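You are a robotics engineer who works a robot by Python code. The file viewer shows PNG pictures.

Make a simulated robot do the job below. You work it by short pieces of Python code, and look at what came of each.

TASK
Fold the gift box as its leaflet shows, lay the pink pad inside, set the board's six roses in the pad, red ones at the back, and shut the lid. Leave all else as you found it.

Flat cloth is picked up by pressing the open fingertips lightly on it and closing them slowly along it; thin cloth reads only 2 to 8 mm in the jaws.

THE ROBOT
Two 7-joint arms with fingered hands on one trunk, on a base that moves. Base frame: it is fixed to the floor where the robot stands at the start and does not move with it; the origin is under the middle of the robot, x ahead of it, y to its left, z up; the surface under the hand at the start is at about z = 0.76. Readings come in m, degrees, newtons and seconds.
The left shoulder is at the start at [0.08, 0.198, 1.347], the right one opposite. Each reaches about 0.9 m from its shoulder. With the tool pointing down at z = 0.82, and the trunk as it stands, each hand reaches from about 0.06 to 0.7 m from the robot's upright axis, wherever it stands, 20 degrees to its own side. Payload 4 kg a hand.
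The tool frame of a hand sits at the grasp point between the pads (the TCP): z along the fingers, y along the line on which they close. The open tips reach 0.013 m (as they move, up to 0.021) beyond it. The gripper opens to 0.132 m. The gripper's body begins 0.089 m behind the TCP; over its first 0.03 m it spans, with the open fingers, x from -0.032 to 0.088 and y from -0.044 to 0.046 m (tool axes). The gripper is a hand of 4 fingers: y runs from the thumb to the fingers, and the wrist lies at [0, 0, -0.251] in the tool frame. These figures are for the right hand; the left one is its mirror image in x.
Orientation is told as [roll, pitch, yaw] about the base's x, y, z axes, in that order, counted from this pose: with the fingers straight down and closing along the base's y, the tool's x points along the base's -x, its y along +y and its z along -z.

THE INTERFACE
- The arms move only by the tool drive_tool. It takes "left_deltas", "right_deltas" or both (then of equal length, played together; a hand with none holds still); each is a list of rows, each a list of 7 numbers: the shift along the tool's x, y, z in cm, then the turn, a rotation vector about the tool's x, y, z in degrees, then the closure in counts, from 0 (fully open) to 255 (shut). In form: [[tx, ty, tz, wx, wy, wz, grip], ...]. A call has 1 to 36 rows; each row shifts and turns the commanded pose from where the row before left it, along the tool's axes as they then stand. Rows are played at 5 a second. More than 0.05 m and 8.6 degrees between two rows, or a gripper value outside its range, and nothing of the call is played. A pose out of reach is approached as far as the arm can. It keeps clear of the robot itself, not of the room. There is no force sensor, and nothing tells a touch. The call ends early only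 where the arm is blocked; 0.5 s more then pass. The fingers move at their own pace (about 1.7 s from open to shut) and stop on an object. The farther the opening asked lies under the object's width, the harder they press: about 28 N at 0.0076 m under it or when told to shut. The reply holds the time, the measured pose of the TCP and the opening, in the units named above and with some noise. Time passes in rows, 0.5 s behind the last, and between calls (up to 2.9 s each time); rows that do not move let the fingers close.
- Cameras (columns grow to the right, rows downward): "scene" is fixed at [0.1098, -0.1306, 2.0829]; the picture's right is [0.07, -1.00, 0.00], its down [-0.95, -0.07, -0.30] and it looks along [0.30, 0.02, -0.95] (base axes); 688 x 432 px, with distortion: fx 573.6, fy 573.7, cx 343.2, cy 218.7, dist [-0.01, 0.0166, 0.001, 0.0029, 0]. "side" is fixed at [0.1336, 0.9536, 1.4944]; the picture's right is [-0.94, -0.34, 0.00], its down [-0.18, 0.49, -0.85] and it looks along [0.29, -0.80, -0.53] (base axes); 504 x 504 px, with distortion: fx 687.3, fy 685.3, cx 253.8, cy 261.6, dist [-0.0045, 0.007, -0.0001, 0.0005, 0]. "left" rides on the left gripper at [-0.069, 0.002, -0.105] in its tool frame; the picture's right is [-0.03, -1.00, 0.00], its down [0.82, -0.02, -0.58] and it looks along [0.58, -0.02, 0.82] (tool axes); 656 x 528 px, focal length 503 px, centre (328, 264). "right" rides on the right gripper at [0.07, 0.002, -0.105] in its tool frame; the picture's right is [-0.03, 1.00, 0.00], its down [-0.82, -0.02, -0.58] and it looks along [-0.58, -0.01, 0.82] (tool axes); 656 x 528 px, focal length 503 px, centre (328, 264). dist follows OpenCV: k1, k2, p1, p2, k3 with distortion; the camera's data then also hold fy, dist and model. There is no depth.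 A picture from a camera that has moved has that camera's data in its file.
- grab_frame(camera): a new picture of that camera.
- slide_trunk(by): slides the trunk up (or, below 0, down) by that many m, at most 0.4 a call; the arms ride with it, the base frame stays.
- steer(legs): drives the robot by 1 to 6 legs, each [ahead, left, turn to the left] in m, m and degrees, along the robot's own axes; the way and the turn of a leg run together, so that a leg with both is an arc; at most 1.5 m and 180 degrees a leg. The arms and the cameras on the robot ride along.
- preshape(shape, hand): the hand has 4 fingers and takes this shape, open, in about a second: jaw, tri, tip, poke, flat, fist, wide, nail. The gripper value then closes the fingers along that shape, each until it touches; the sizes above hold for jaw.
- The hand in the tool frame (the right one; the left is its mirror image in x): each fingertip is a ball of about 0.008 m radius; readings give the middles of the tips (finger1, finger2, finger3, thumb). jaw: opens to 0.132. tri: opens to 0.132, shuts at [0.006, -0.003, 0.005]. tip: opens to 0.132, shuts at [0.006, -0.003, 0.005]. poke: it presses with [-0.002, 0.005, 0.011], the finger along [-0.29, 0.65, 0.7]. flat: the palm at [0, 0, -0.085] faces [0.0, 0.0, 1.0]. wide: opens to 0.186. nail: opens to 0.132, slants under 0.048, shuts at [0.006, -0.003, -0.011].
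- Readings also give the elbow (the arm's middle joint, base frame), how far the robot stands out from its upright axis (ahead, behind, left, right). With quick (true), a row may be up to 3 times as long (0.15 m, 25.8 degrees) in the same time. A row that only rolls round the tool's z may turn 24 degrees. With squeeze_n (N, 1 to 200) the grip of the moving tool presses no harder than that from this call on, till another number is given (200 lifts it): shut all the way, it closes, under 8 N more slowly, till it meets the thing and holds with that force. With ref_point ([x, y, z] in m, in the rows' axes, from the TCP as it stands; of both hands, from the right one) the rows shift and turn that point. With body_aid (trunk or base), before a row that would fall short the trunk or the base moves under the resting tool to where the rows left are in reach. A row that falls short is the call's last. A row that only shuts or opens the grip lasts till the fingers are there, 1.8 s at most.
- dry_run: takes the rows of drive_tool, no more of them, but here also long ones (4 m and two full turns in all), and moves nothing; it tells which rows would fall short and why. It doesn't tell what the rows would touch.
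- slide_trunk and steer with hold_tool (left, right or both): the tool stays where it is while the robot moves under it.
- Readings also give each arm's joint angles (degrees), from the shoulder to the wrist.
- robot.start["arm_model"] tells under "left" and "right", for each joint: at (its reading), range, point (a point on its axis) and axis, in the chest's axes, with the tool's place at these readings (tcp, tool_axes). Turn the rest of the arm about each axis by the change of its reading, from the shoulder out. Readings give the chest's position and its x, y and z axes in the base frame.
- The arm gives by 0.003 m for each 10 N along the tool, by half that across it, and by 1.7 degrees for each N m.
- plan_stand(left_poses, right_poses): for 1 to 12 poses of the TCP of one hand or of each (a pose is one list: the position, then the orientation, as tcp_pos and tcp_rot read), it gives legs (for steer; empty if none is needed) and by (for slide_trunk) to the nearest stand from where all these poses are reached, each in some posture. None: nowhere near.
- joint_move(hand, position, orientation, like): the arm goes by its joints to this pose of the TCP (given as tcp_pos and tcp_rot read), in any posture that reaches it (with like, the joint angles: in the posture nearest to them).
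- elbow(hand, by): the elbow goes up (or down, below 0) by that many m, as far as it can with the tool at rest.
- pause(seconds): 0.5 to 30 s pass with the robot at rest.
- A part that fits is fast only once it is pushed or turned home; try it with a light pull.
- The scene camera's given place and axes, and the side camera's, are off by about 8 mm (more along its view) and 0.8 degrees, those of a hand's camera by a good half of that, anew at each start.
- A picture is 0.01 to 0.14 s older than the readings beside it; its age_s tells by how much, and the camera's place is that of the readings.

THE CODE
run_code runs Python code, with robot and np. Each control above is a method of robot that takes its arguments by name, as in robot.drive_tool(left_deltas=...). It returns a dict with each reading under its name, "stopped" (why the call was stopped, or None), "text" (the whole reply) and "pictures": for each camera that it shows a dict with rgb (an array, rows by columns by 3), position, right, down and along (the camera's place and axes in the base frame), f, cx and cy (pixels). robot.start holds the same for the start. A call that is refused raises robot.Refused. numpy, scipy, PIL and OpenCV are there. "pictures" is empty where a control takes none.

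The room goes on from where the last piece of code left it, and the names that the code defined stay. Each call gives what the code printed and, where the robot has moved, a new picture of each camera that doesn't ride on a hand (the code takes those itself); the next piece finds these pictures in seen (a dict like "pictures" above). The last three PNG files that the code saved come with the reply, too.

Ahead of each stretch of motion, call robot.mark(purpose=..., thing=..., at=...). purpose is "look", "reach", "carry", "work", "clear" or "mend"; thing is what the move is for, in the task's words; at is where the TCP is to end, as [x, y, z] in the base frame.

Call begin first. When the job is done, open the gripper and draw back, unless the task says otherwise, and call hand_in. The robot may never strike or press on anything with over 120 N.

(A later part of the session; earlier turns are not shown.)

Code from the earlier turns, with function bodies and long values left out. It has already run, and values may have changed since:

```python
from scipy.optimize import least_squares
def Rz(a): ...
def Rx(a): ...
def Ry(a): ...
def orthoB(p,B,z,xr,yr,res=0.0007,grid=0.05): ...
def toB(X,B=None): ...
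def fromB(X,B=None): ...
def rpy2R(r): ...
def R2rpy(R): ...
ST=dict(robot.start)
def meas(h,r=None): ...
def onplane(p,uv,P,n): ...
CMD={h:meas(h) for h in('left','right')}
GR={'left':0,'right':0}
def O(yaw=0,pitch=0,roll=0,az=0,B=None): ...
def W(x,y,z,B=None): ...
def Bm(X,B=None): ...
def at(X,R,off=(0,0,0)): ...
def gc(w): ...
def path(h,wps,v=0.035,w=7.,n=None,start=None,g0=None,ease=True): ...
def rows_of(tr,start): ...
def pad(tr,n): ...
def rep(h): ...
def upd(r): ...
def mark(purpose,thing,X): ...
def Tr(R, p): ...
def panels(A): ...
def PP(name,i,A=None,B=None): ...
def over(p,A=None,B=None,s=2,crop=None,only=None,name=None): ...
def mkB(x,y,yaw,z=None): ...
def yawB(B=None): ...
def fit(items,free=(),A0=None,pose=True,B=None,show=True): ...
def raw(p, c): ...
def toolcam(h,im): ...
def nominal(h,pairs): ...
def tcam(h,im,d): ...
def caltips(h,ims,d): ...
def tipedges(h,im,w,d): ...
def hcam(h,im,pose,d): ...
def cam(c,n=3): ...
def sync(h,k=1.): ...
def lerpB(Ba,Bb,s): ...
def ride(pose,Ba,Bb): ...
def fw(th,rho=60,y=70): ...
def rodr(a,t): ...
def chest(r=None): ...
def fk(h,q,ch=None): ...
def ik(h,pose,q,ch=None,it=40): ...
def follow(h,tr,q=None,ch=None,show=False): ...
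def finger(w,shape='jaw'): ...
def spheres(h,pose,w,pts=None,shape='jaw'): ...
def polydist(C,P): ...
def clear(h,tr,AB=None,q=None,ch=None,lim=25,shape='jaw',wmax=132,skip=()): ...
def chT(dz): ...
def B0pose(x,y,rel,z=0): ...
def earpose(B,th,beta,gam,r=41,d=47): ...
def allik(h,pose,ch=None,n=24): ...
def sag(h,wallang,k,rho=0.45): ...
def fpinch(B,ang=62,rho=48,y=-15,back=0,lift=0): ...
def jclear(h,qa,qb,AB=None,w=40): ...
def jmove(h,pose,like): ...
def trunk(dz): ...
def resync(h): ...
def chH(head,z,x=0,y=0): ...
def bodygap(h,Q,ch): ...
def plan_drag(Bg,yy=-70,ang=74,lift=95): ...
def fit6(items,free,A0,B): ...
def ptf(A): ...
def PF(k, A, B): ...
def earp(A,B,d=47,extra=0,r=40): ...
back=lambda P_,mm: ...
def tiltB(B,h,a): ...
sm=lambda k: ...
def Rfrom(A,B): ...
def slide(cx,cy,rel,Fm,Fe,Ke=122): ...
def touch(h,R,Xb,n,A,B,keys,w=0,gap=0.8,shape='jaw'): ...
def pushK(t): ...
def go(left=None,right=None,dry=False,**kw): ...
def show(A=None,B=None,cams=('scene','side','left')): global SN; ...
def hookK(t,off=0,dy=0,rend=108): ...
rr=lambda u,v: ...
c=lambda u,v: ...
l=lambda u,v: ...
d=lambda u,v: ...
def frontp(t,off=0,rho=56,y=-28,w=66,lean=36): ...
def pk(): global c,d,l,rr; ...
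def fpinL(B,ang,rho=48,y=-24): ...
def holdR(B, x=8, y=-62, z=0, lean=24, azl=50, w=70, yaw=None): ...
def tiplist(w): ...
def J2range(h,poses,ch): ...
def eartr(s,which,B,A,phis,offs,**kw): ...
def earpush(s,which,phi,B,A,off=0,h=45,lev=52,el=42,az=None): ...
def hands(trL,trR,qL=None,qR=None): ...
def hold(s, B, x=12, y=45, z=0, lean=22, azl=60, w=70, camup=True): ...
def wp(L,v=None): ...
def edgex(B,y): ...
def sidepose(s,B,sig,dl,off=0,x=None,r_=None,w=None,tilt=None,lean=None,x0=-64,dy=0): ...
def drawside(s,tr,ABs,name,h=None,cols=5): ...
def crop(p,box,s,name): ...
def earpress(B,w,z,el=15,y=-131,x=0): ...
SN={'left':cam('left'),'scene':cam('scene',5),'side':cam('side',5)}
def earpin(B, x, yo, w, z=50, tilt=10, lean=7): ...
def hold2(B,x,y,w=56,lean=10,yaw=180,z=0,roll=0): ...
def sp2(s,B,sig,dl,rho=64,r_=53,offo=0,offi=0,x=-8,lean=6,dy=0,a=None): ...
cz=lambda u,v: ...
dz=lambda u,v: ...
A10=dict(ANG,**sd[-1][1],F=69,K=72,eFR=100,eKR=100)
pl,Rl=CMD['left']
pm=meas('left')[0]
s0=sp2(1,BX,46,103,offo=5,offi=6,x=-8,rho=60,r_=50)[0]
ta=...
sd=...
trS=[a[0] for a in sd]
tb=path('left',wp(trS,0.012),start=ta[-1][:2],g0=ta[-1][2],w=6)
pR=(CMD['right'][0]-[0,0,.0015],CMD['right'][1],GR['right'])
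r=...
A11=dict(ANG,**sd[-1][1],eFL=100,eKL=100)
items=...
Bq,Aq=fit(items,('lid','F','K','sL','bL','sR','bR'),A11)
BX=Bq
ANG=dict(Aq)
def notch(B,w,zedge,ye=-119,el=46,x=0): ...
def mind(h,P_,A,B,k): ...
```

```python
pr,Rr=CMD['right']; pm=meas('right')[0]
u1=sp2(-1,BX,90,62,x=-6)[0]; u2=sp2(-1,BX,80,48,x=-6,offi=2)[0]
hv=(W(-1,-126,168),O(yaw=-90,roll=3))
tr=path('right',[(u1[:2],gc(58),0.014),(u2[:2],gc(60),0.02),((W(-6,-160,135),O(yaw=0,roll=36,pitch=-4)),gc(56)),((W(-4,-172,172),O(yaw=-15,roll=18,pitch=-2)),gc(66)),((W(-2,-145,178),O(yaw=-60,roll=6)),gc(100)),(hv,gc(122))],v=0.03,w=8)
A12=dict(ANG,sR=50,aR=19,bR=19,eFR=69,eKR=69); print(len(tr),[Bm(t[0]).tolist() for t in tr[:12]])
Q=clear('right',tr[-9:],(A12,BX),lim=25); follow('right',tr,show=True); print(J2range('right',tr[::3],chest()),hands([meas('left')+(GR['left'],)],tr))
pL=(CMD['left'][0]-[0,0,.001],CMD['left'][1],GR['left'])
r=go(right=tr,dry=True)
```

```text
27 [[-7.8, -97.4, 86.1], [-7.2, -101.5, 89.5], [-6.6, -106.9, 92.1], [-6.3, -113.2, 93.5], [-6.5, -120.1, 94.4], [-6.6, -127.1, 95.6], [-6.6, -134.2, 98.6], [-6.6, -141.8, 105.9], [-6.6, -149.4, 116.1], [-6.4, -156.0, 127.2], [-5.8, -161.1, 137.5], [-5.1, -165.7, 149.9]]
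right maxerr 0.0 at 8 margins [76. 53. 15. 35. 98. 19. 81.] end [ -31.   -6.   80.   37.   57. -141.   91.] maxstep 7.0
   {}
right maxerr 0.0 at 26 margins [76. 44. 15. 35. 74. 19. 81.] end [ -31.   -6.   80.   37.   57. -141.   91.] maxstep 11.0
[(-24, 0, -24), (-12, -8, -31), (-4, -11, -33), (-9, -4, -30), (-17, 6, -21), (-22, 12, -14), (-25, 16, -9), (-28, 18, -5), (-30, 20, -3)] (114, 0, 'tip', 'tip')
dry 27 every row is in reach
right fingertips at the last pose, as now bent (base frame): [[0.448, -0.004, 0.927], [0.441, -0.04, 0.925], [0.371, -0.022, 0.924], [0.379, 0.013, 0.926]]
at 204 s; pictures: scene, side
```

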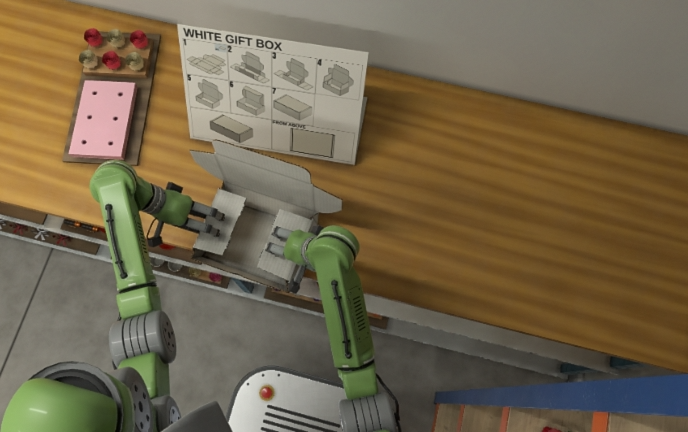

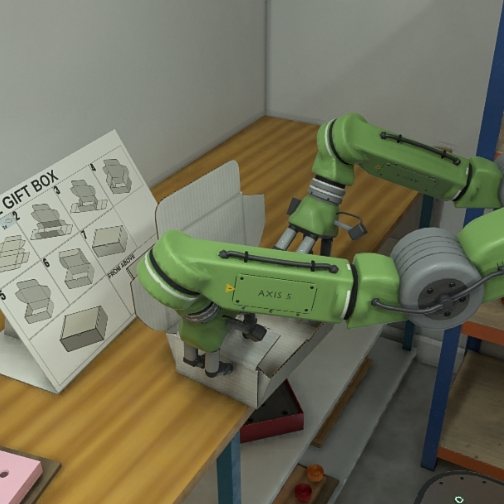

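```python
rep('right'); rep('left'); print(ST['chest position'],ST['right_fingertips'],ST['trunk travel left (down, up)'])
tr=path('right',[((W(-6,-108,100),O(yaw=0,roll=30,pitch=-6)),gc(58),0.014),((W(-6,-140,128),O(yaw=0,roll=28,pitch=-4)),gc(56),0.02),((W(-4,-165,168),O(yaw=-14,roll=15,pitch=-2)),gc(64)),((W(-2,-145,176),O(yaw=-58,roll=6)),gc(100)),(hv,gc(122))],v=0.03,w=8); print(len(tr))
Q=clear('right',tr[-10:],(A12,BX),lim=25)
```

```text
right tcp(box) [ -7.5 -93.4  87.3] err [0.8 2.  3.1] [ 0.1  0.  -0.2] open 0.0555 q [-26.1, -13.9, 49.4, 74.0, 54.8, -108.8, -19.8]
left tcp(box) [-11.3 101.5  85.8] err [-0.6 -0.2 -0.9] [-0.1 -0.6 -0. ] open 0.0505 q [30.0, -10.3, 63.1, 47.1, 87.6, -142.5, -58.8]
[-0.0562, 0.0099, 1.2827] [[0.0181, 0.0347, 0.0052], [-0.0184, 0.0362, 0.0051], [-0.0182, -0.0359, 0.0059], [0.0186, -0.0355, 0.0058]] [-0.695, 0.145]
20
right maxerr 0.0 at 0 margins [76. 52. 15. 35. 97. 18. 81.] end [ -31.   -6.   80.   37.   57. -141.   91.] maxstep 7.0
   {}
at 204 s; pictures: none, as the robot has not moved
```

```python
mark('reach','gift box right ears',hv[0]); r=go(right=tr); rep('left'); print(ST['chest position'])
show(A12,BX,['scene','side','right'])
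```

```text
right tcp(box) [  -1.9 -126.6  168.5] err [-0.9 -0.6  0.5] [ 0.1 -0.1 -0.1] open 0.1228 q [-31.5, -7.8, 86.1, 30.9, 54.1, -136.6, 88.4]
left tcp(box) [-11.3 101.   85.5] err [-0.6 -0.7 -1.2] [-0.4 -0.6 -0. ] open 0.0563 q [30.0, -10.6, 63.8, 46.4, 87.5, -142.1, -59.1]
[-0.0558, 0.0101, 1.2823]
at 209 s; pictures: scene, side, a.png, b.png, c.png
```

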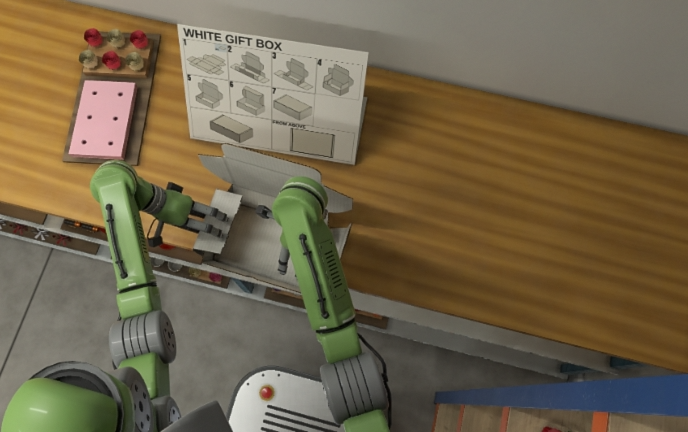

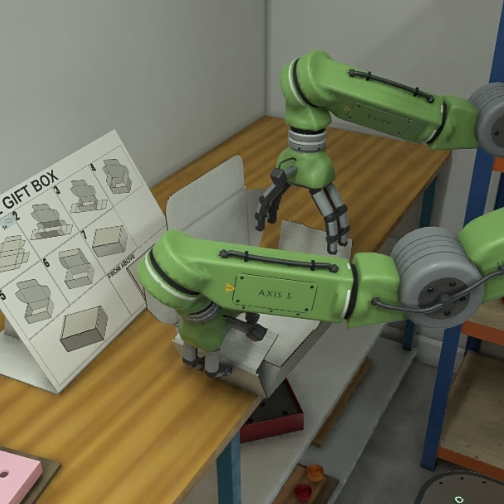

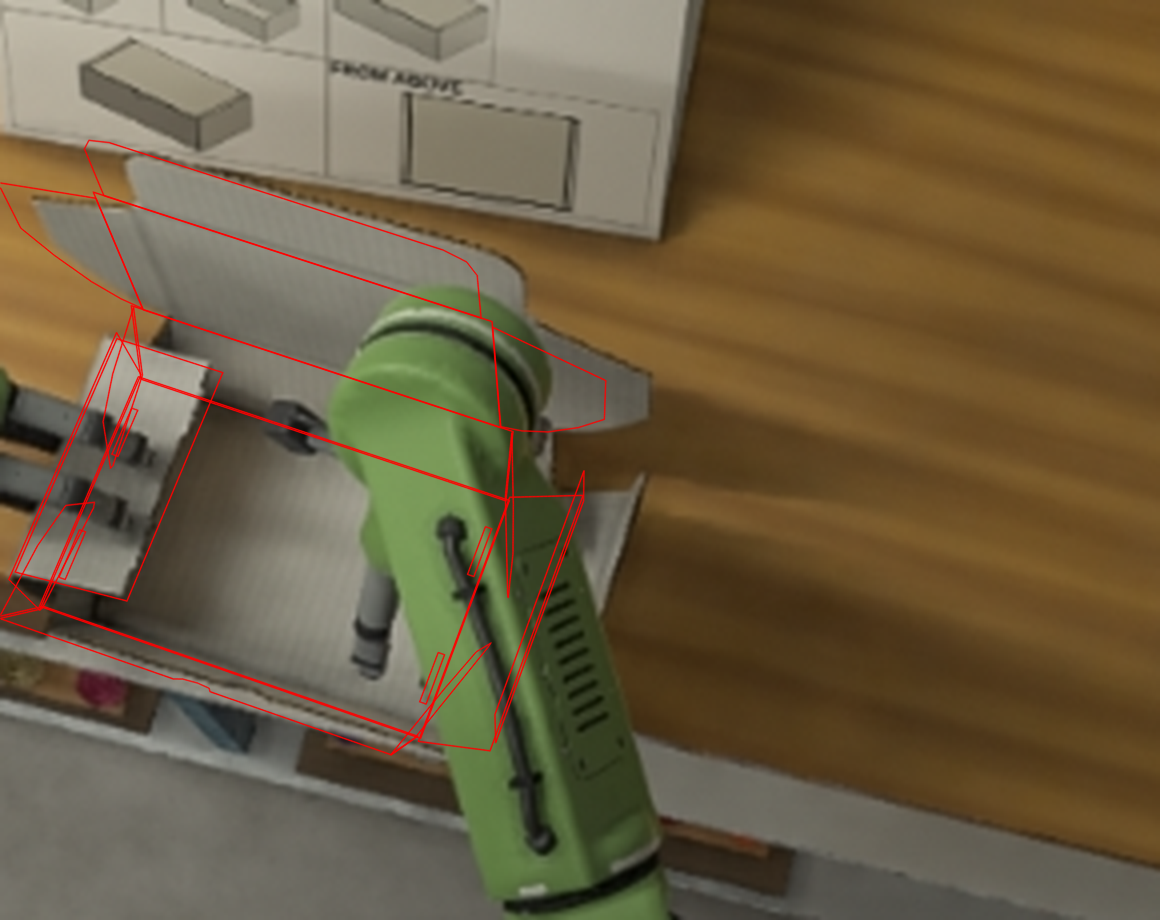

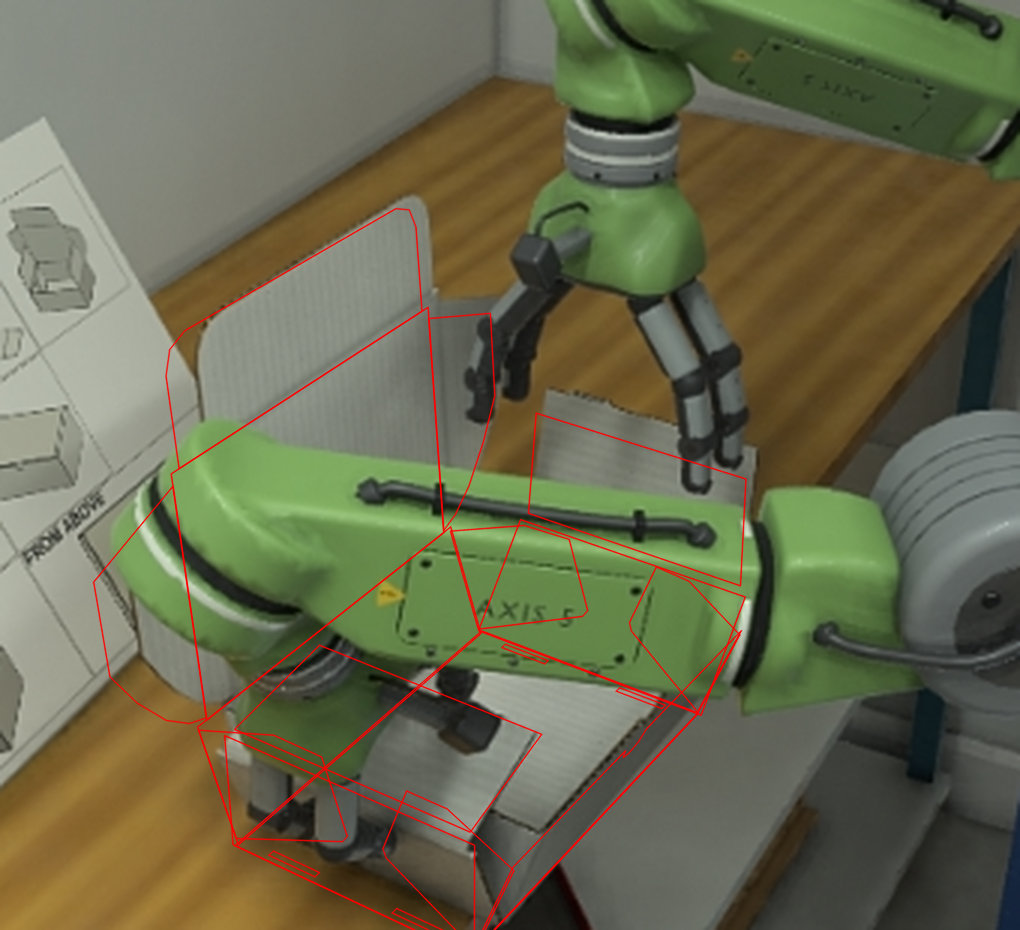

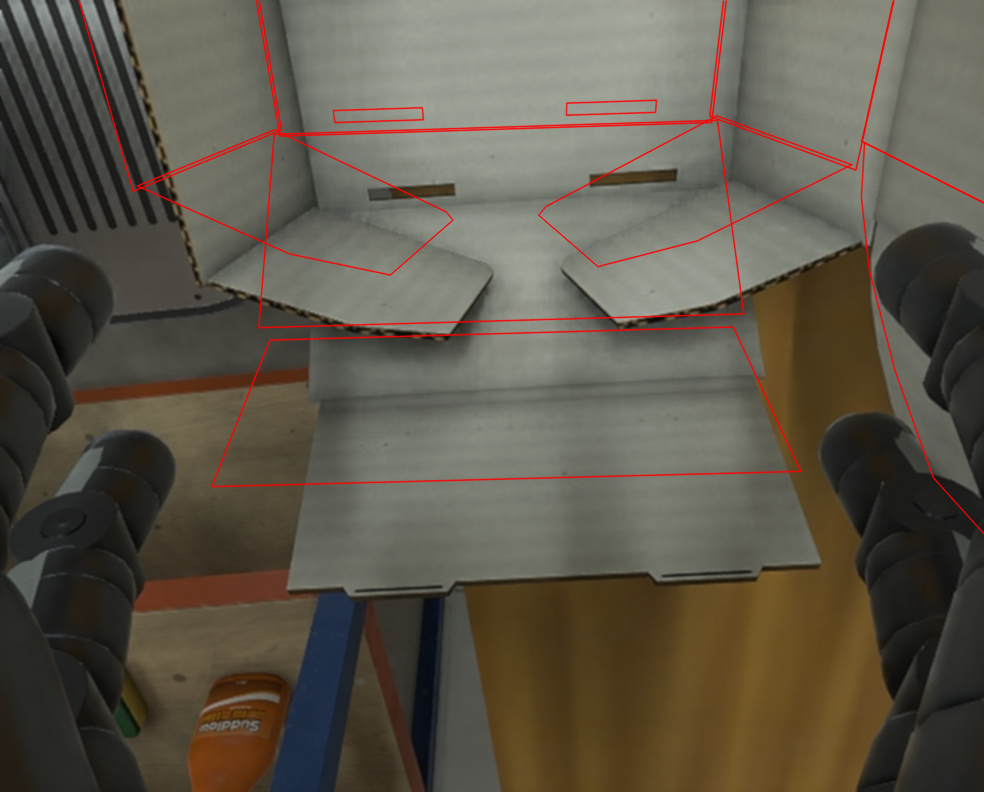

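```python
SN['left']=cam('left'); pk(); over(SN['left'],A12,BX,1.5,name='a.png')
items=[rr(412,192)+('slotR-1',None),rr(633,178)+('slotR1',None),rr(199,286)+('F',8),rr(445,338)+('eFR',3),rr(492,272)+('eFR',2),rr(621,326)+('eKR',3),rr(562,267)+('eKR',2),rr(868,243)+('K',3),rr(288,590)+('bR',3),rr(820,565)+('bR',2),rr(310,401)+('sR',3),rr(765,376)+('sR',2),c(650,375)+('dR',5),c(33,200)+('dL',5),c(170,317)+('K',2),c(211,362)+('bL',2),c(115,597)+('bL',3),d(538,830)+('F',2),d(548,391)+('bR',2),c(644,472)+('bR',2),d(468,849)+('sL',3),c(105,336)+('sL',2)]
Bq,Aq=fit(items,('lid','F','K','sL','bL','sR','bR','eFR','eKR'),dict(A12,sL=70,aL=43,bL=43)); print(Bm(Bq[0]),yawB(Bq)-yawB(BX))
over(SN['right'],Aq,Bq,1.5,name='b.png'); over(SN['left'],Aq,Bq,1.5,name='a.png'); drawside(1,[meas('left')+(GR['left'],)],[(dict(Aq,eFL=86),Bq)],'c.png',cols=1)
```

```text
pose [0.4412 0.0819 0.7624] -11.8 in B0 [-58.3 392.9   0. ] {'lid': np.float64(13.7), 'F': np.float64(72.4), 'K': np.float64(73.4), 'sL': np.float64(67.1), 'bL': np.float64(53.9), 'sR': np.float64(48.6), 'bR': np.float64(13.7), 'eFR': np.float64(73.6), 'eKR': np.float64(73.5)} res [1.2 1.5 1.  1.  1.  0.6 0.8 2.7 0.5 0.7 1.  0.5 0.5 0.4 1.  0.5 1.8 0.
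 0.7 1.  2.2 1.4]
[  5.5 -25.5   0. ] 1.9623662620815132
at 209 s; pictures: b.png, a.png, c.png
```

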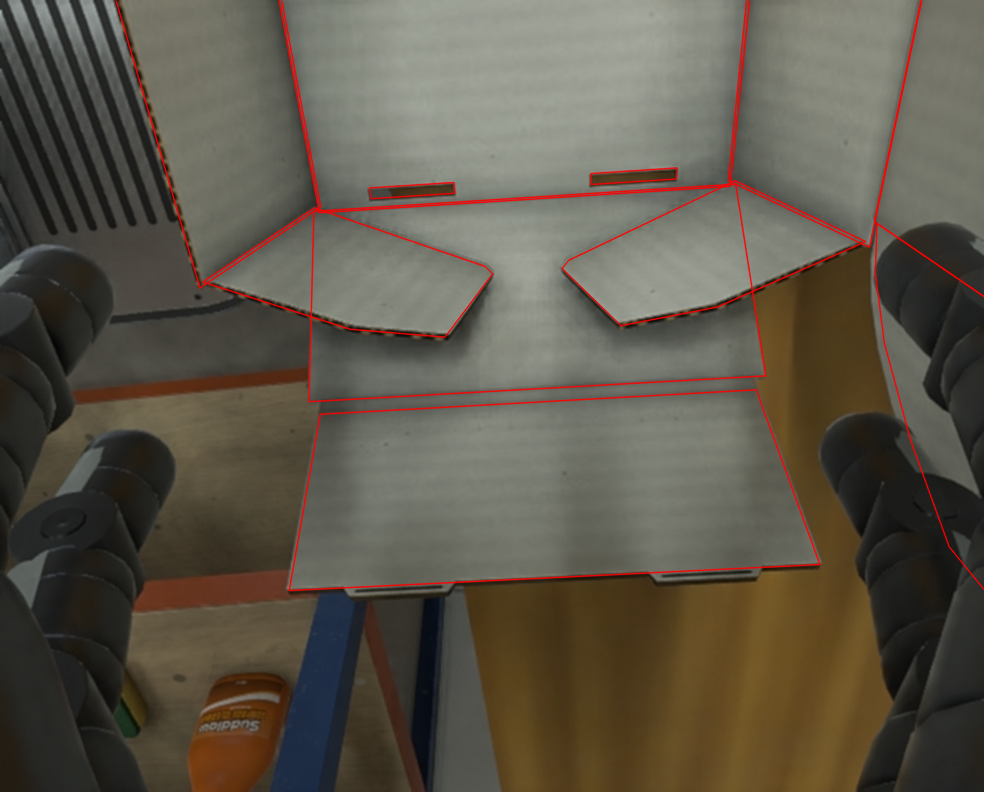

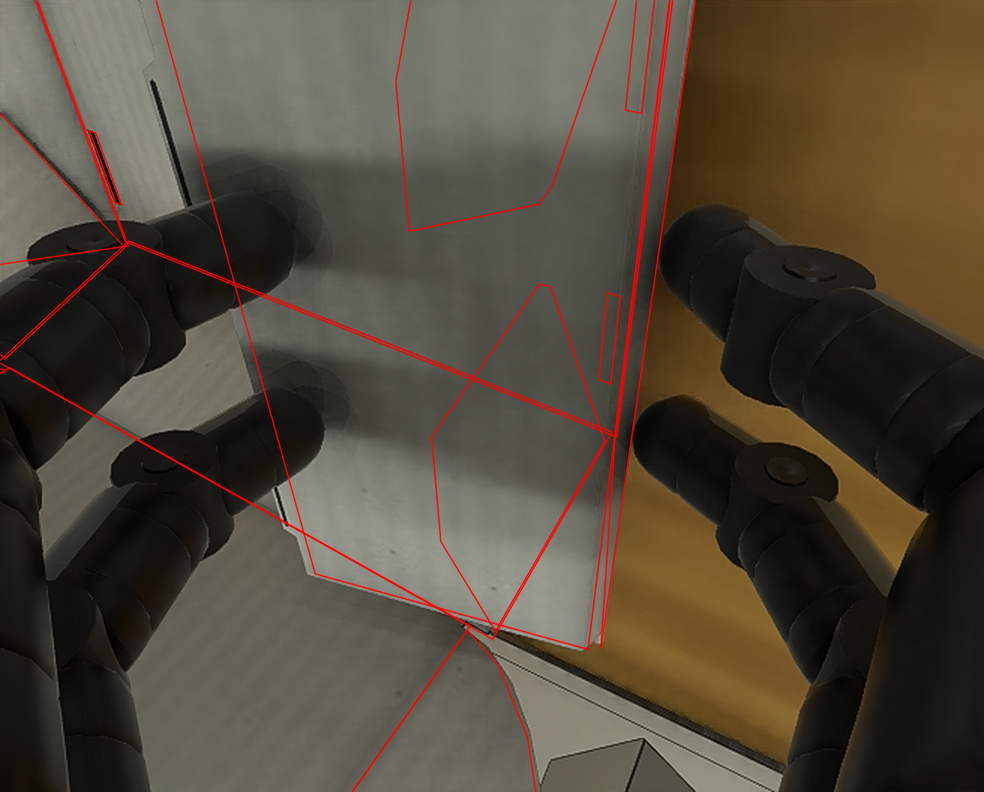

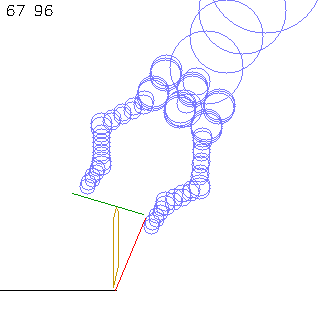

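```python
BX=Bq; ANG=dict(Aq)
show(ANG,BX,('scene','side','right')); pk()
rep('left'); rep('right')
```

```text
left tcp(box) [-12.5 127.   85.5] err [-0.6 -0.7 -1.2] [-0.4 -0.6 -0. ] open 0.0563 q [30.0, -10.6, 63.8, 46.4, 87.5, -142.1, -59.1]
right tcp(box) [ -10.9 -100.8  168.5] err [-0.9 -0.5  0.5] [ 0.1 -0.1 -0.1] open 0.1228 q [-31.5, -7.8, 86.1, 30.9, 54.1, -136.6, 88.4]
at 209 s; pictures: a.png, b.png, c.png
```

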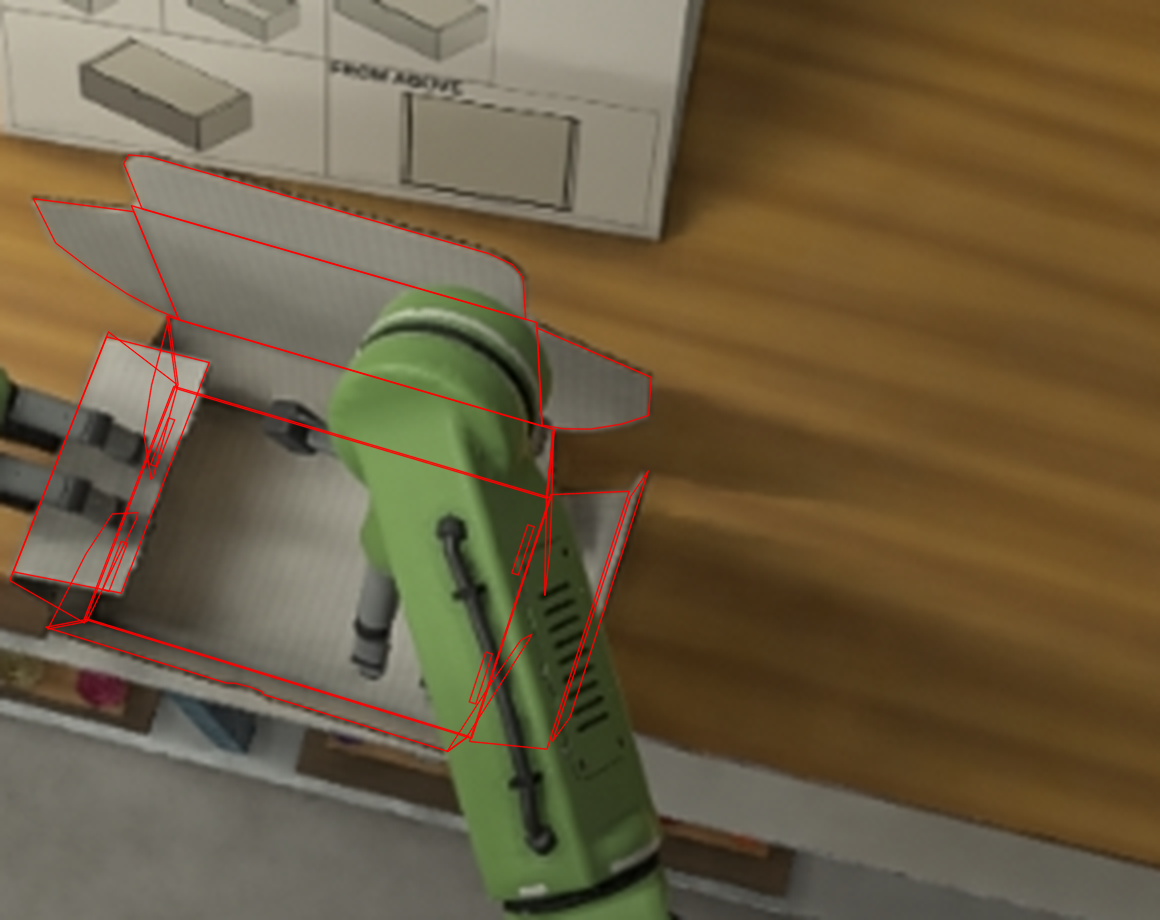

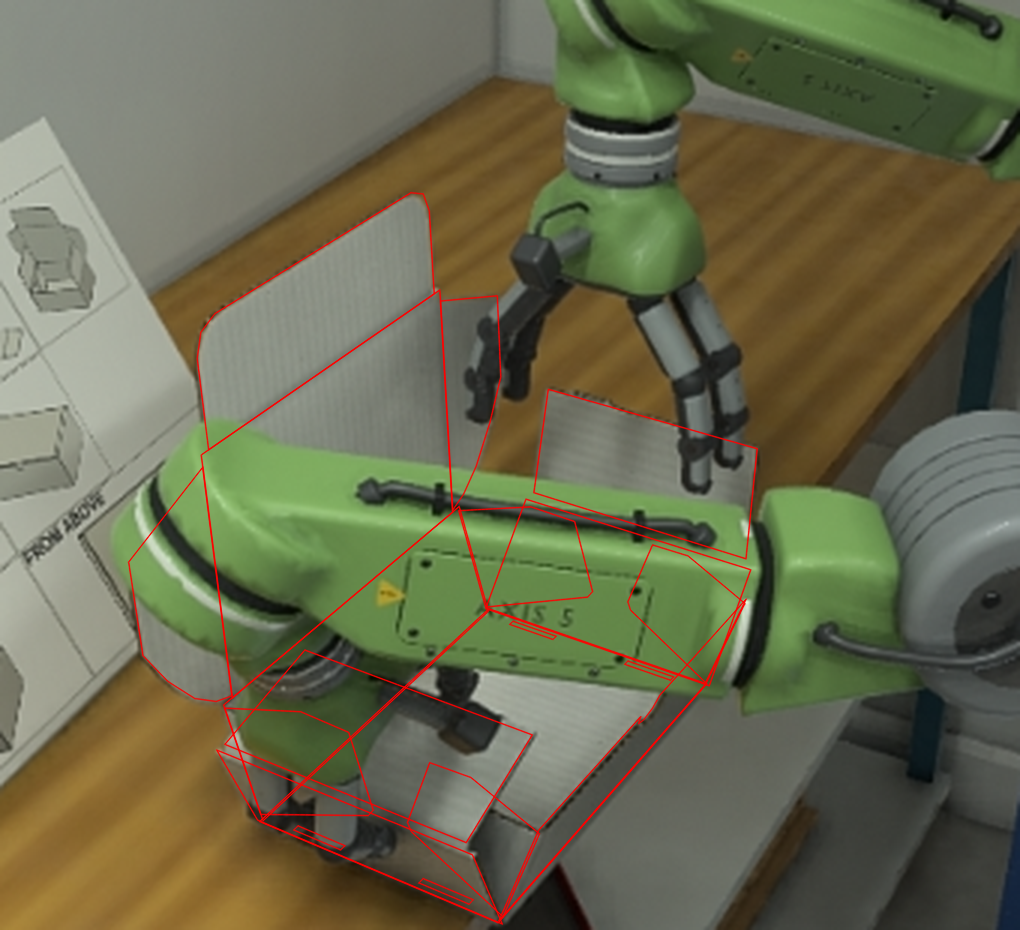

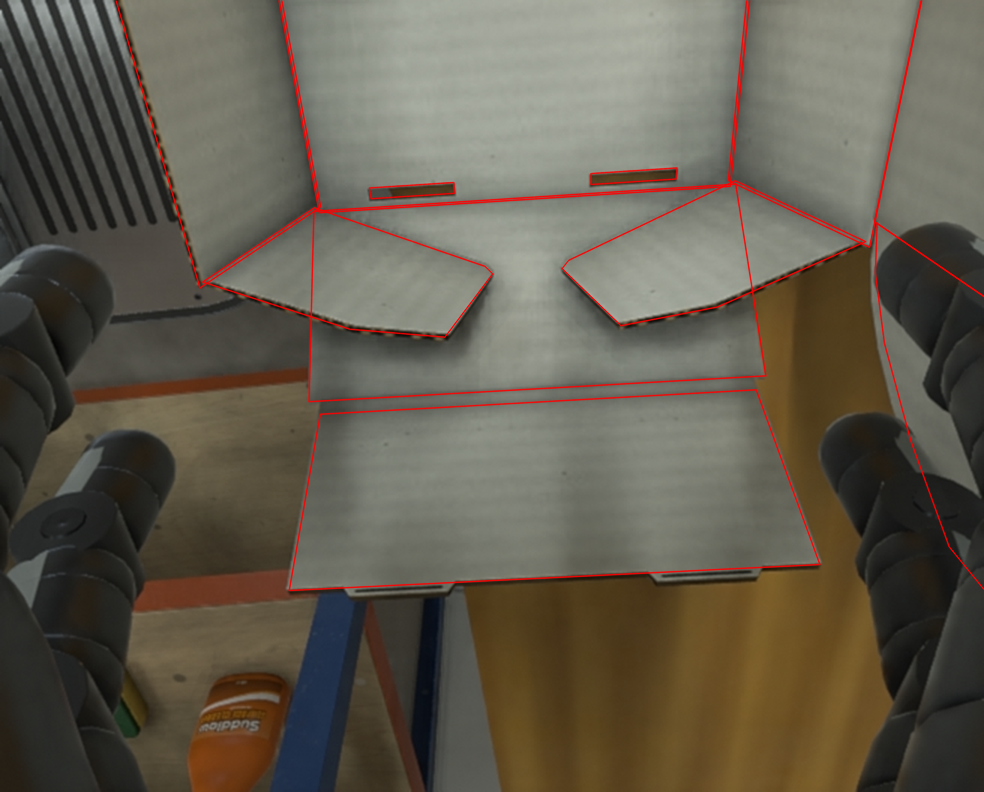

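```python
sync('right')
B=BX
def lowpose(B,w,y,z,el,x=0):
    R=O(yaw=-90,roll=90-el,B=B); lo=18 if R[2,0]<0 else -18
    return at(W(x,y,z,B),R,(lo,0,5))+(gc(w),)
for el in (56,62,68):
  for ze,w in ((75,122),(69.6,72)):
    t=notch(B,w,ze,-119,el); lo=18 if t[1][2,0]<0 else -18
    print(el,ze,'low ball',Bm(t[0]+t[1]@np.array([lo,0,5])/1000),'up ball',Bm(t[0]+t[1]@np.array([-lo,0,5])/1000))
P=panels(ANG); print(P['eFR'].round(0)); print(P['eKR'].round(0)); print(P['sR'].round(0),P['bR'].round(0))
A2=dict(ANG,F=88,K=88,eFR=90,eKR=90); P=panels(A2); print(P['eFR'].round(0))
for w in (122,100,72): print(w,finger(w,'jaw').round(0).tolist())
```

```text
56 75 low ball [  -0.  -127.9   39.3] up ball [ -0.  -98.   59.4]
56 69.6 low ball [  -0.  -127.9   33.9] up ball [ -0. -98.  54.]
62 75 low ball [  -0.  -127.9   33.6] up ball [ -0.  -96.1  50.5]
62 69.6 low ball [  -0.  -127.9   28.2] up ball [ -0.  -96.1  45.1]
68 75 low ball [  -0.  -127.9   24.3] up ball [ -0.  -94.5  37.7]
68 69.6 low ball [  -0.  -127.9   18.9] up ball [ -0.  -94.5  32.3]
[[ -77. -118.    3.]
 [ -15. -137.   22.]
 [ -12. -138.   27.]
 [ -27. -138.   73.]
 [ -54. -131.   78.]
 [ -97. -118.   67.]]
[[  77. -118.    3.]
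 [  15. -137.   21.]
 [  12. -138.   26.]
 [  26. -138.   72.]
 [  53. -131.   78.]
 [  96. -118.   68.]]
[[ -78. -120.   -0.]
 [  78. -120.   -0.]
 [  78. -169.   55.]
 [ -78. -169.   55.]] [[ -73. -171.   60.]
 [  73. -171.   60.]
 [  70. -182.  131.]
 [ -70. -182.  131.]]
[[ -76. -118.    3.]
 [  -9. -118.    5.]
 [  -5. -118.    9.]
 [  -6. -118.   57.]
 [ -32. -118.   69.]
 [ -78. -118.   71.]]
122 [[33.0, -90.0], [62.0, -54.0], [69.0, -19.0], [69.0, 5.0]]
100 [[33.0, -90.0], [63.0, -55.0], [58.0, -19.0], [58.0, 5.0]]
72 [[33.0, -90.0], [59.0, -52.0], [44.0, -19.0], [44.0, 5.0]]
at 209 s; pictures: none, as the robot has not moved
```

```python
L1=[lowpose(B,122,-143,115,86),lowpose(B,122,-142,62,79),lowpose(B,122,-136,44,68)]
t4=notch(B,122,75,-119,56); t5=notch(B,100,72.5,-119,56); t6=notch(B,74,69.8,-119,56)
trR=path('right',wp(L1[:2],0.03)+wp(L1[2:],0.012)+wp([t4],0.006),w=5)
print(len(trR))
Q=clear('right',trR,(ANG,B),lim=14)
print(Q[-1].round(0))
st=trR[-1]
trR2=path('right',wp([t5,t6],0.001),start=st[:2],g0=st[2],n=8)
A2=dict(ANG,F=88,K=88,eFR=90,eKR=90)
Q2=clear('right',trR2,(A2,B),q=Q[-1],lim=14)
drawside(-1,trR[2::2]+[trR[-1],trR2[-1]],[(ANG,B)]*(len(trR[2::2])+1)+[(A2,B)],'d.png')
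print(hands([CMD['left']+(GR['left'],)],trR+trR2))
```

```text
10
right maxerr 0.0 at 3 margins [77. 50. 15. 35. 98. 26. 84.] end [ -13.  -16.   59.   54.   66. -105.   50.] maxstep 8.0
   {'bR/body': (-11, 7), 'bR/fing': (-10, 8), 'eFR/tip': (-4, 9), 'eKR/tip': (-3, 9), 'eFR/fing': (5, 6), 'eKR/fing': (5, 6), 'sR/tip': (9, 6), 'F/tip': (12, 9), 'K/tip': (12, 9), 'sR/fing': (13, 8)}
[ -13.  -16.   59.   54.   66. -105.   50.]
right maxerr 0.0 at 5 margins [ 94.  50.  36.  52.  98.  59. 122.] end [ -13.  -16.   59.   54.   66. -105.   49.] maxstep 0.0
   {'bR/fing': (-9, 0), 'bR/body': (-8, 0), 'dR/fing': (-3, 2), 'eFR/fing': (-2, 7), 'eKR/fing': (-2, 7), 'lid/fing': (-1, 0), 'F/tip': (2, 0), 'F/fing': (2, 0), 'K/tip': (2, 0), 'K/fing': (2, 0), 'lid/tip': (2, 0), 'eFR/tip': (2, 0), 'eKR/tip': (2, 0), 'dR/tip': (2, 0), 'sR/tip': (9, 7), 'sR/fing': (10, 7), 'dR/body': (12, 3)}
(152, 2, 'fing', 'cam')
at 209 s; pictures: d.png
```

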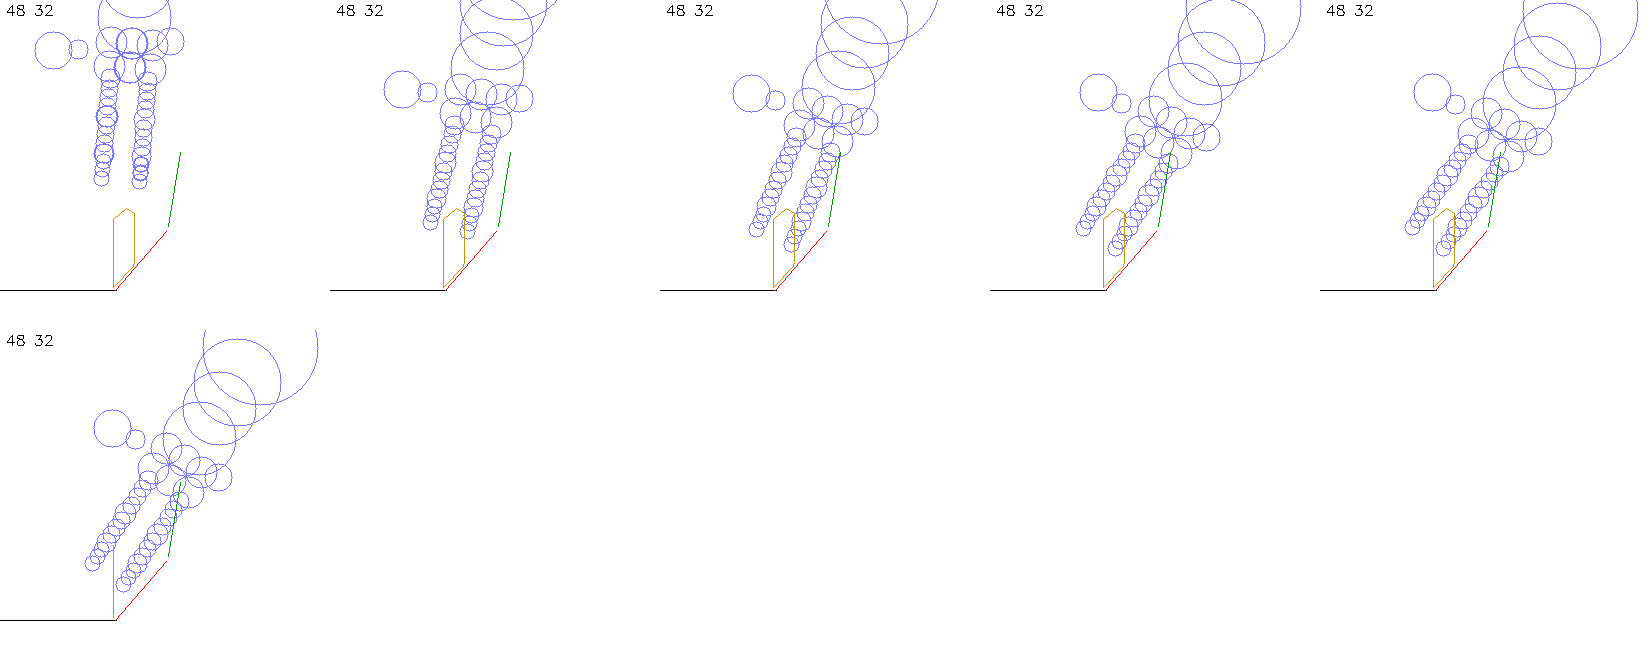

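```python
from scipy.optimize import fsolve
def notchgap(B,A,t,key='eFR'):
    R=t[1]; w=132*(1-t[2]/255); F=finger(w); lo=18 if R[2,0]<0 else -18
    ch=np.concatenate([np.linspace(F[1],F[2],19)[:-1],np.linspace(F[2],F[3],13)]); rad=np.r_[np.full(18,9.),np.linspace(9.,8,13)]; rad[16:21]=[9.3,9.8,10,9.8,9.3]
    P=fromB(panels(A)[key]/1000,B); out=[]
    for x in (lo,-lo):
        best=99
        for sy in(1,-1):
            C=np.array([[x,sy*y,z] for y,z in ch])/1000@R.T+t[0]
            best=min(best,(polydist(C,P)*1000-rad-0.85).min())
        out.append(best)
    return out
def solve_notch(B,A,w,el,x=0,gl=0,gu=0):
    n_=notch(B,w,72,-122,el); y0=-131; 
    f=lambda v:np.array(notchgap(B,A,lowpose(B,w,v[0],v[1],el,x)))-[gl,gu]
    s=least_squares(f,[-136,44],diff_step=1e-3); return s.x.round(1),s.fun.round(2)
for el in (56,50):
  for F,ph,w in ((72.4,73.5,122),(76,78,112),(80,82,102),(84,86,92),(88,89,82),(88,89,74),(90,90,74)):
    A=dict(ANG,F=F,K=F,eFR=ph,eKR=ph); print(el,F,ph,w,solve_notch(B,A,w,el))
```

```text
56 72.4 73.5 122 (array([-132.3,   37.9]), array([-0.,  0.]))
56 76 78 112 (array([-131.3,   39.8]), array([-0.,  0.]))
56 80 82 102 (array([-130. ,   39.8]), array([0., 0.]))
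56 84 86 92 (array([-128.4,   39. ]), array([0., 0.]))
56 88 89 82 (array([-127. ,   37.6]), array([ 0., -0.]))
56 88 89 74 (array([-127.1,   37.4]), array([ 0., -0.]))
56 90 90 74 (array([-126.6,   36.5]), array([-0.,  0.]))
50 72.4 73.5 122 (array([-132.7,   42.3]), array([0., 0.]))
50 76 78 112 (array([-131.4,   42.7]), array([-0.,  0.]))
50 80 82 102 (array([-130. ,   42.2]), array([0., 0.]))
50 84 86 92 (array([-128.4,   41.2]), array([0., 0.]))
50 88 89 82 (array([-127. ,   39.6]), array([-0.,  0.]))
50 88 89 74 (array([-127.1,   39.5]), array([-0.,  0.]))
50 90 90 74 (array([-126.6,   38.5]), array([0., 0.]))
at 209 s; pictures: none, as the robot has not moved
```

```python
L1=[lowpose(B,122,-143,115,86),lowpose(B,122,-141.5,62,78),lowpose(B,122,-136.5,46,66)]
t4=lowpose(B,122,-132.5,37,56)
trR=path('right',wp(L1[:2],0.03)+wp(L1[2:],0.012)+wp([t4],0.006),w=4.5)
mark('reach','right ears of the gift box',t4[0])
r=go(right=trR,squeeze_n=25)
rep('right'); rep('left')
show(ANG,BX,('scene','left','right')); pk()
```

```text
right tcp(box) [  -0.4 -118.9   50.6] err [-0.4  1.5 -0.6] [-0.4  0.1 -0.1] open 0.1225 q [-13.2, -19.4, 66.3, 47.4, 64.4, -102.5, 47.4]
right tcp(box) [  -0.4 -118.9   50.6] err [-0.4  1.5 -0.6] [-0.4  0.1 -0.1] open 0.1225 q [-13.2, -19.4, 66.3, 47.4, 64.4, -102.5, 47.4]
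left tcp(box) [-13.  127.4  85.5] err [-1.1 -0.3 -1.2] [-0.3 -0.6 -0. ] open 0.056 q [30.0, -10.6, 63.8, 46.5, 87.4, -142.1, -59.2]
at 212 s; pictures: scene, side, a.png, b.png, c.png
```

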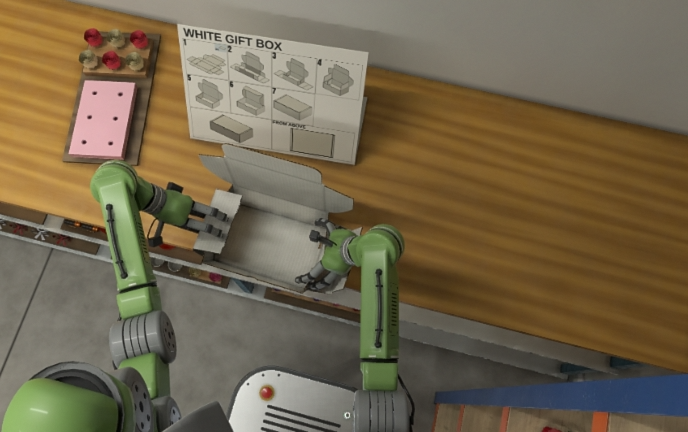

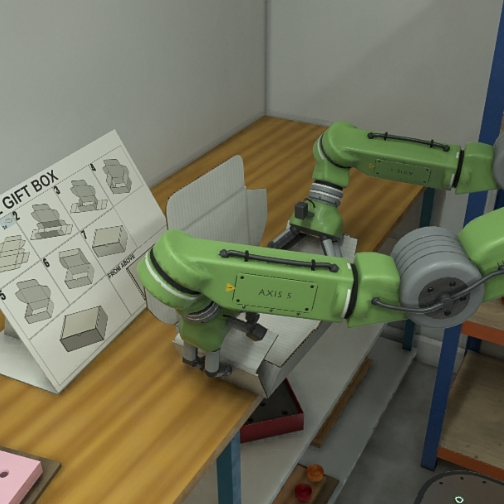

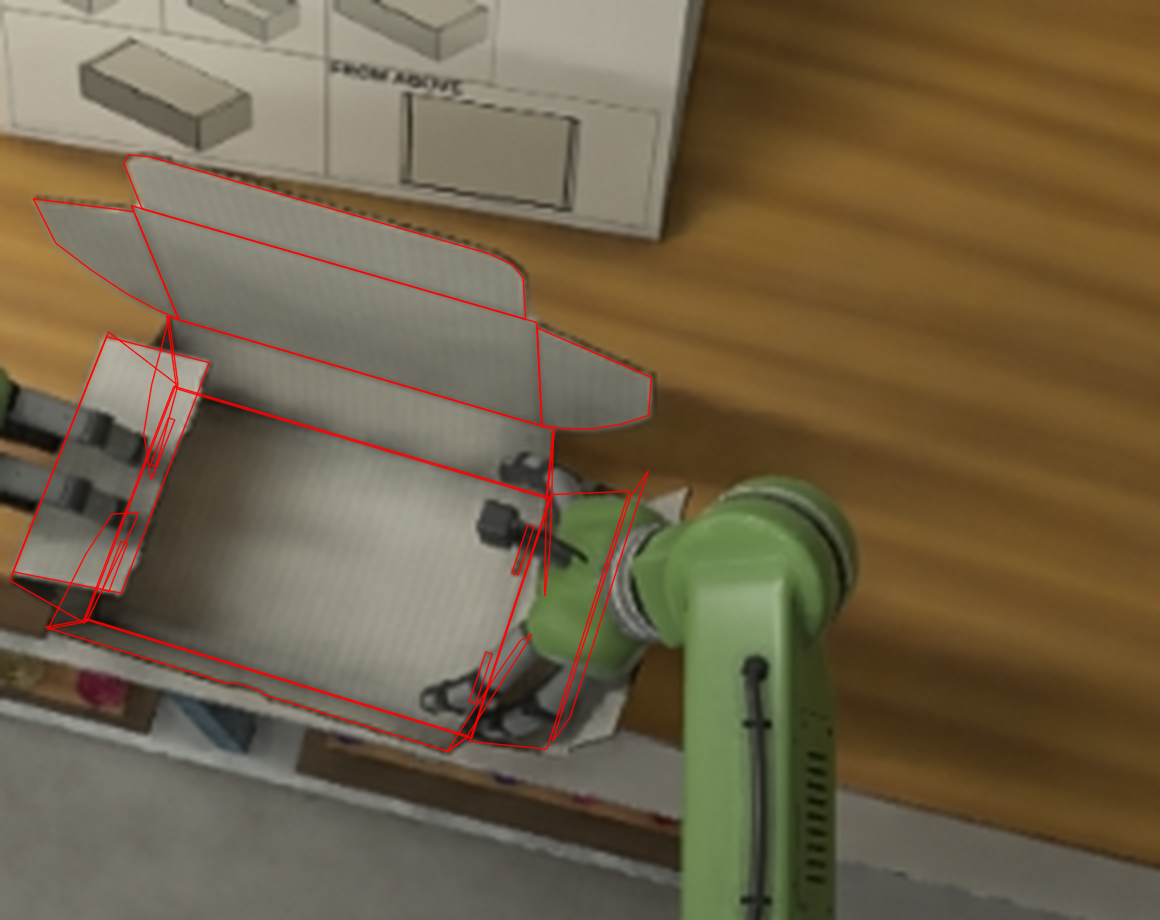

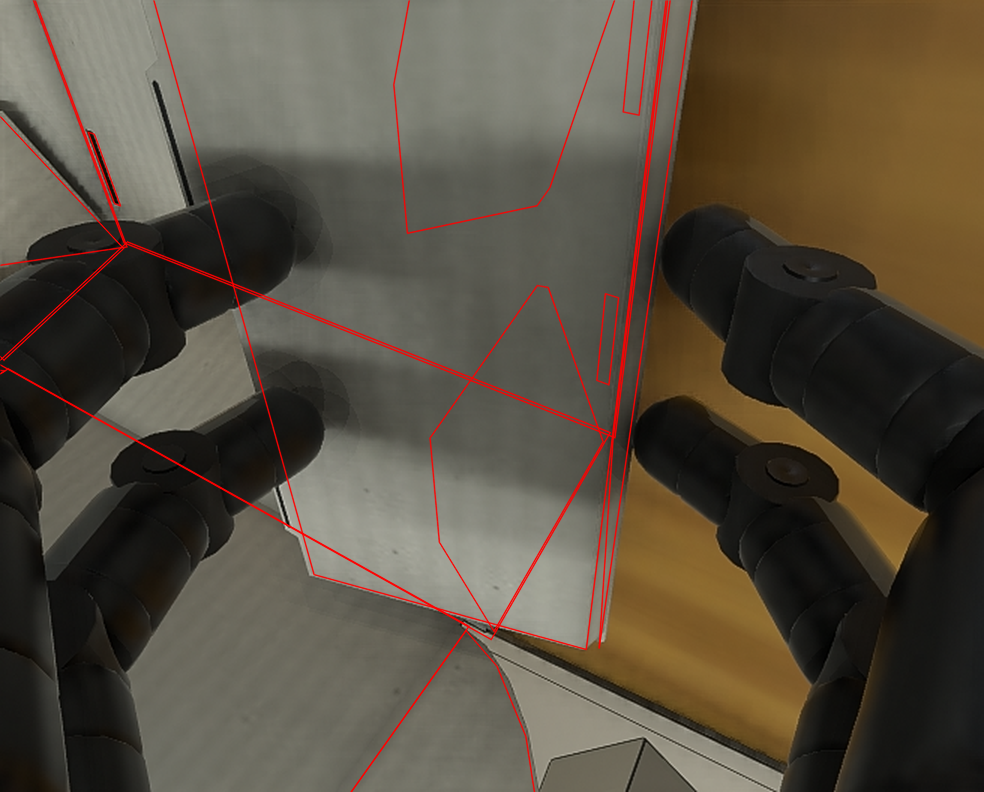

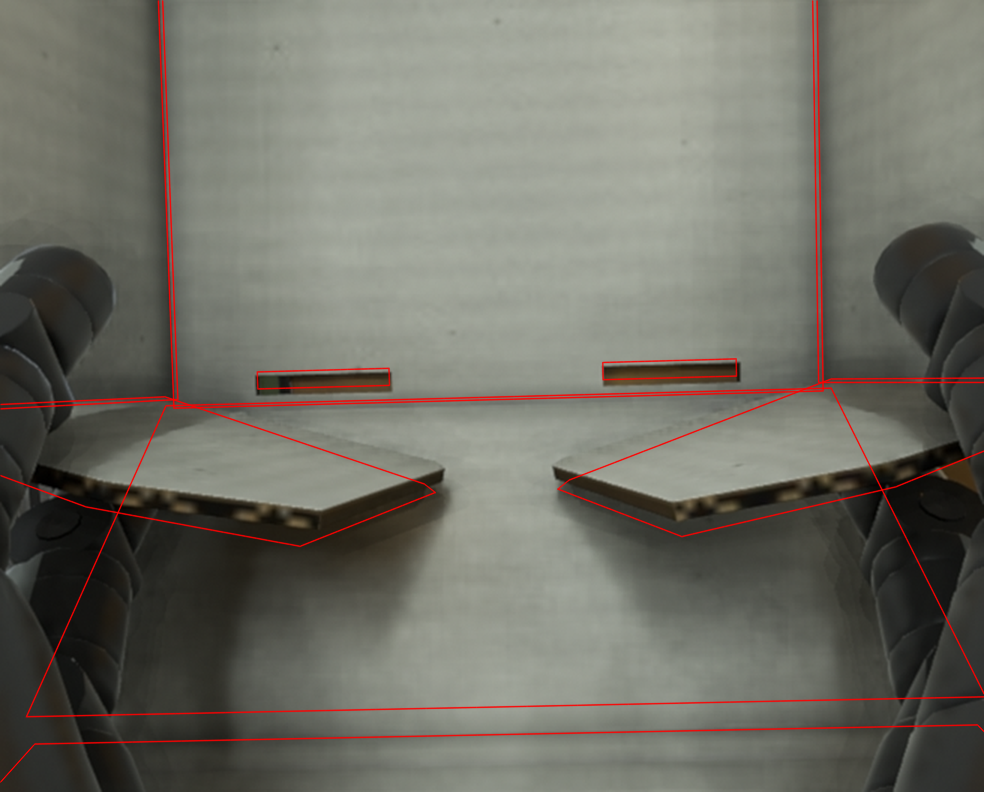

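```python
L2=[lowpose(B,118,-132.8,35.8,56),lowpose(B,100,-131,35.2,56),lowpose(B,80,-128.7,34,56)]
trR=path('right',wp(L2),n=9)
mark('work','front and back walls of the gift box',L2[-1][0])
r=go(right=trR,squeeze_n=25)
rep('right'); rep('left')
show(dict(ANG,F=85,K=85,eFR=88,eKR=88),BX,('scene','left','right')); pk()
```

```text
right tcp(box) [  -1.2 -116.7   48.3] err [-1.2 -0.1  0.1] [ 0.   0.2 -0.2] open 0.0877 q [-13.4, -19.0, 65.9, 47.1, 64.4, -101.8, 47.4]
right tcp(box) [  -1.2 -116.7   48.3] err [-1.2 -0.1  0.1] [ 0.   0.2 -0.2] open 0.0877 q [-13.4, -19.0, 65.9, 47.1, 64.4, -101.8, 47.4]
left tcp(box) [-13.3 127.3  85.8] err [-1.4 -0.4 -0.9] [-0.4 -0.5 -0. ] open 0.0563 q [30.0, -10.5, 63.8, 46.3, 87.5, -142.1, -59.1]
at 221 s; pictures: scene, side, a.png, b.png, c.png
```

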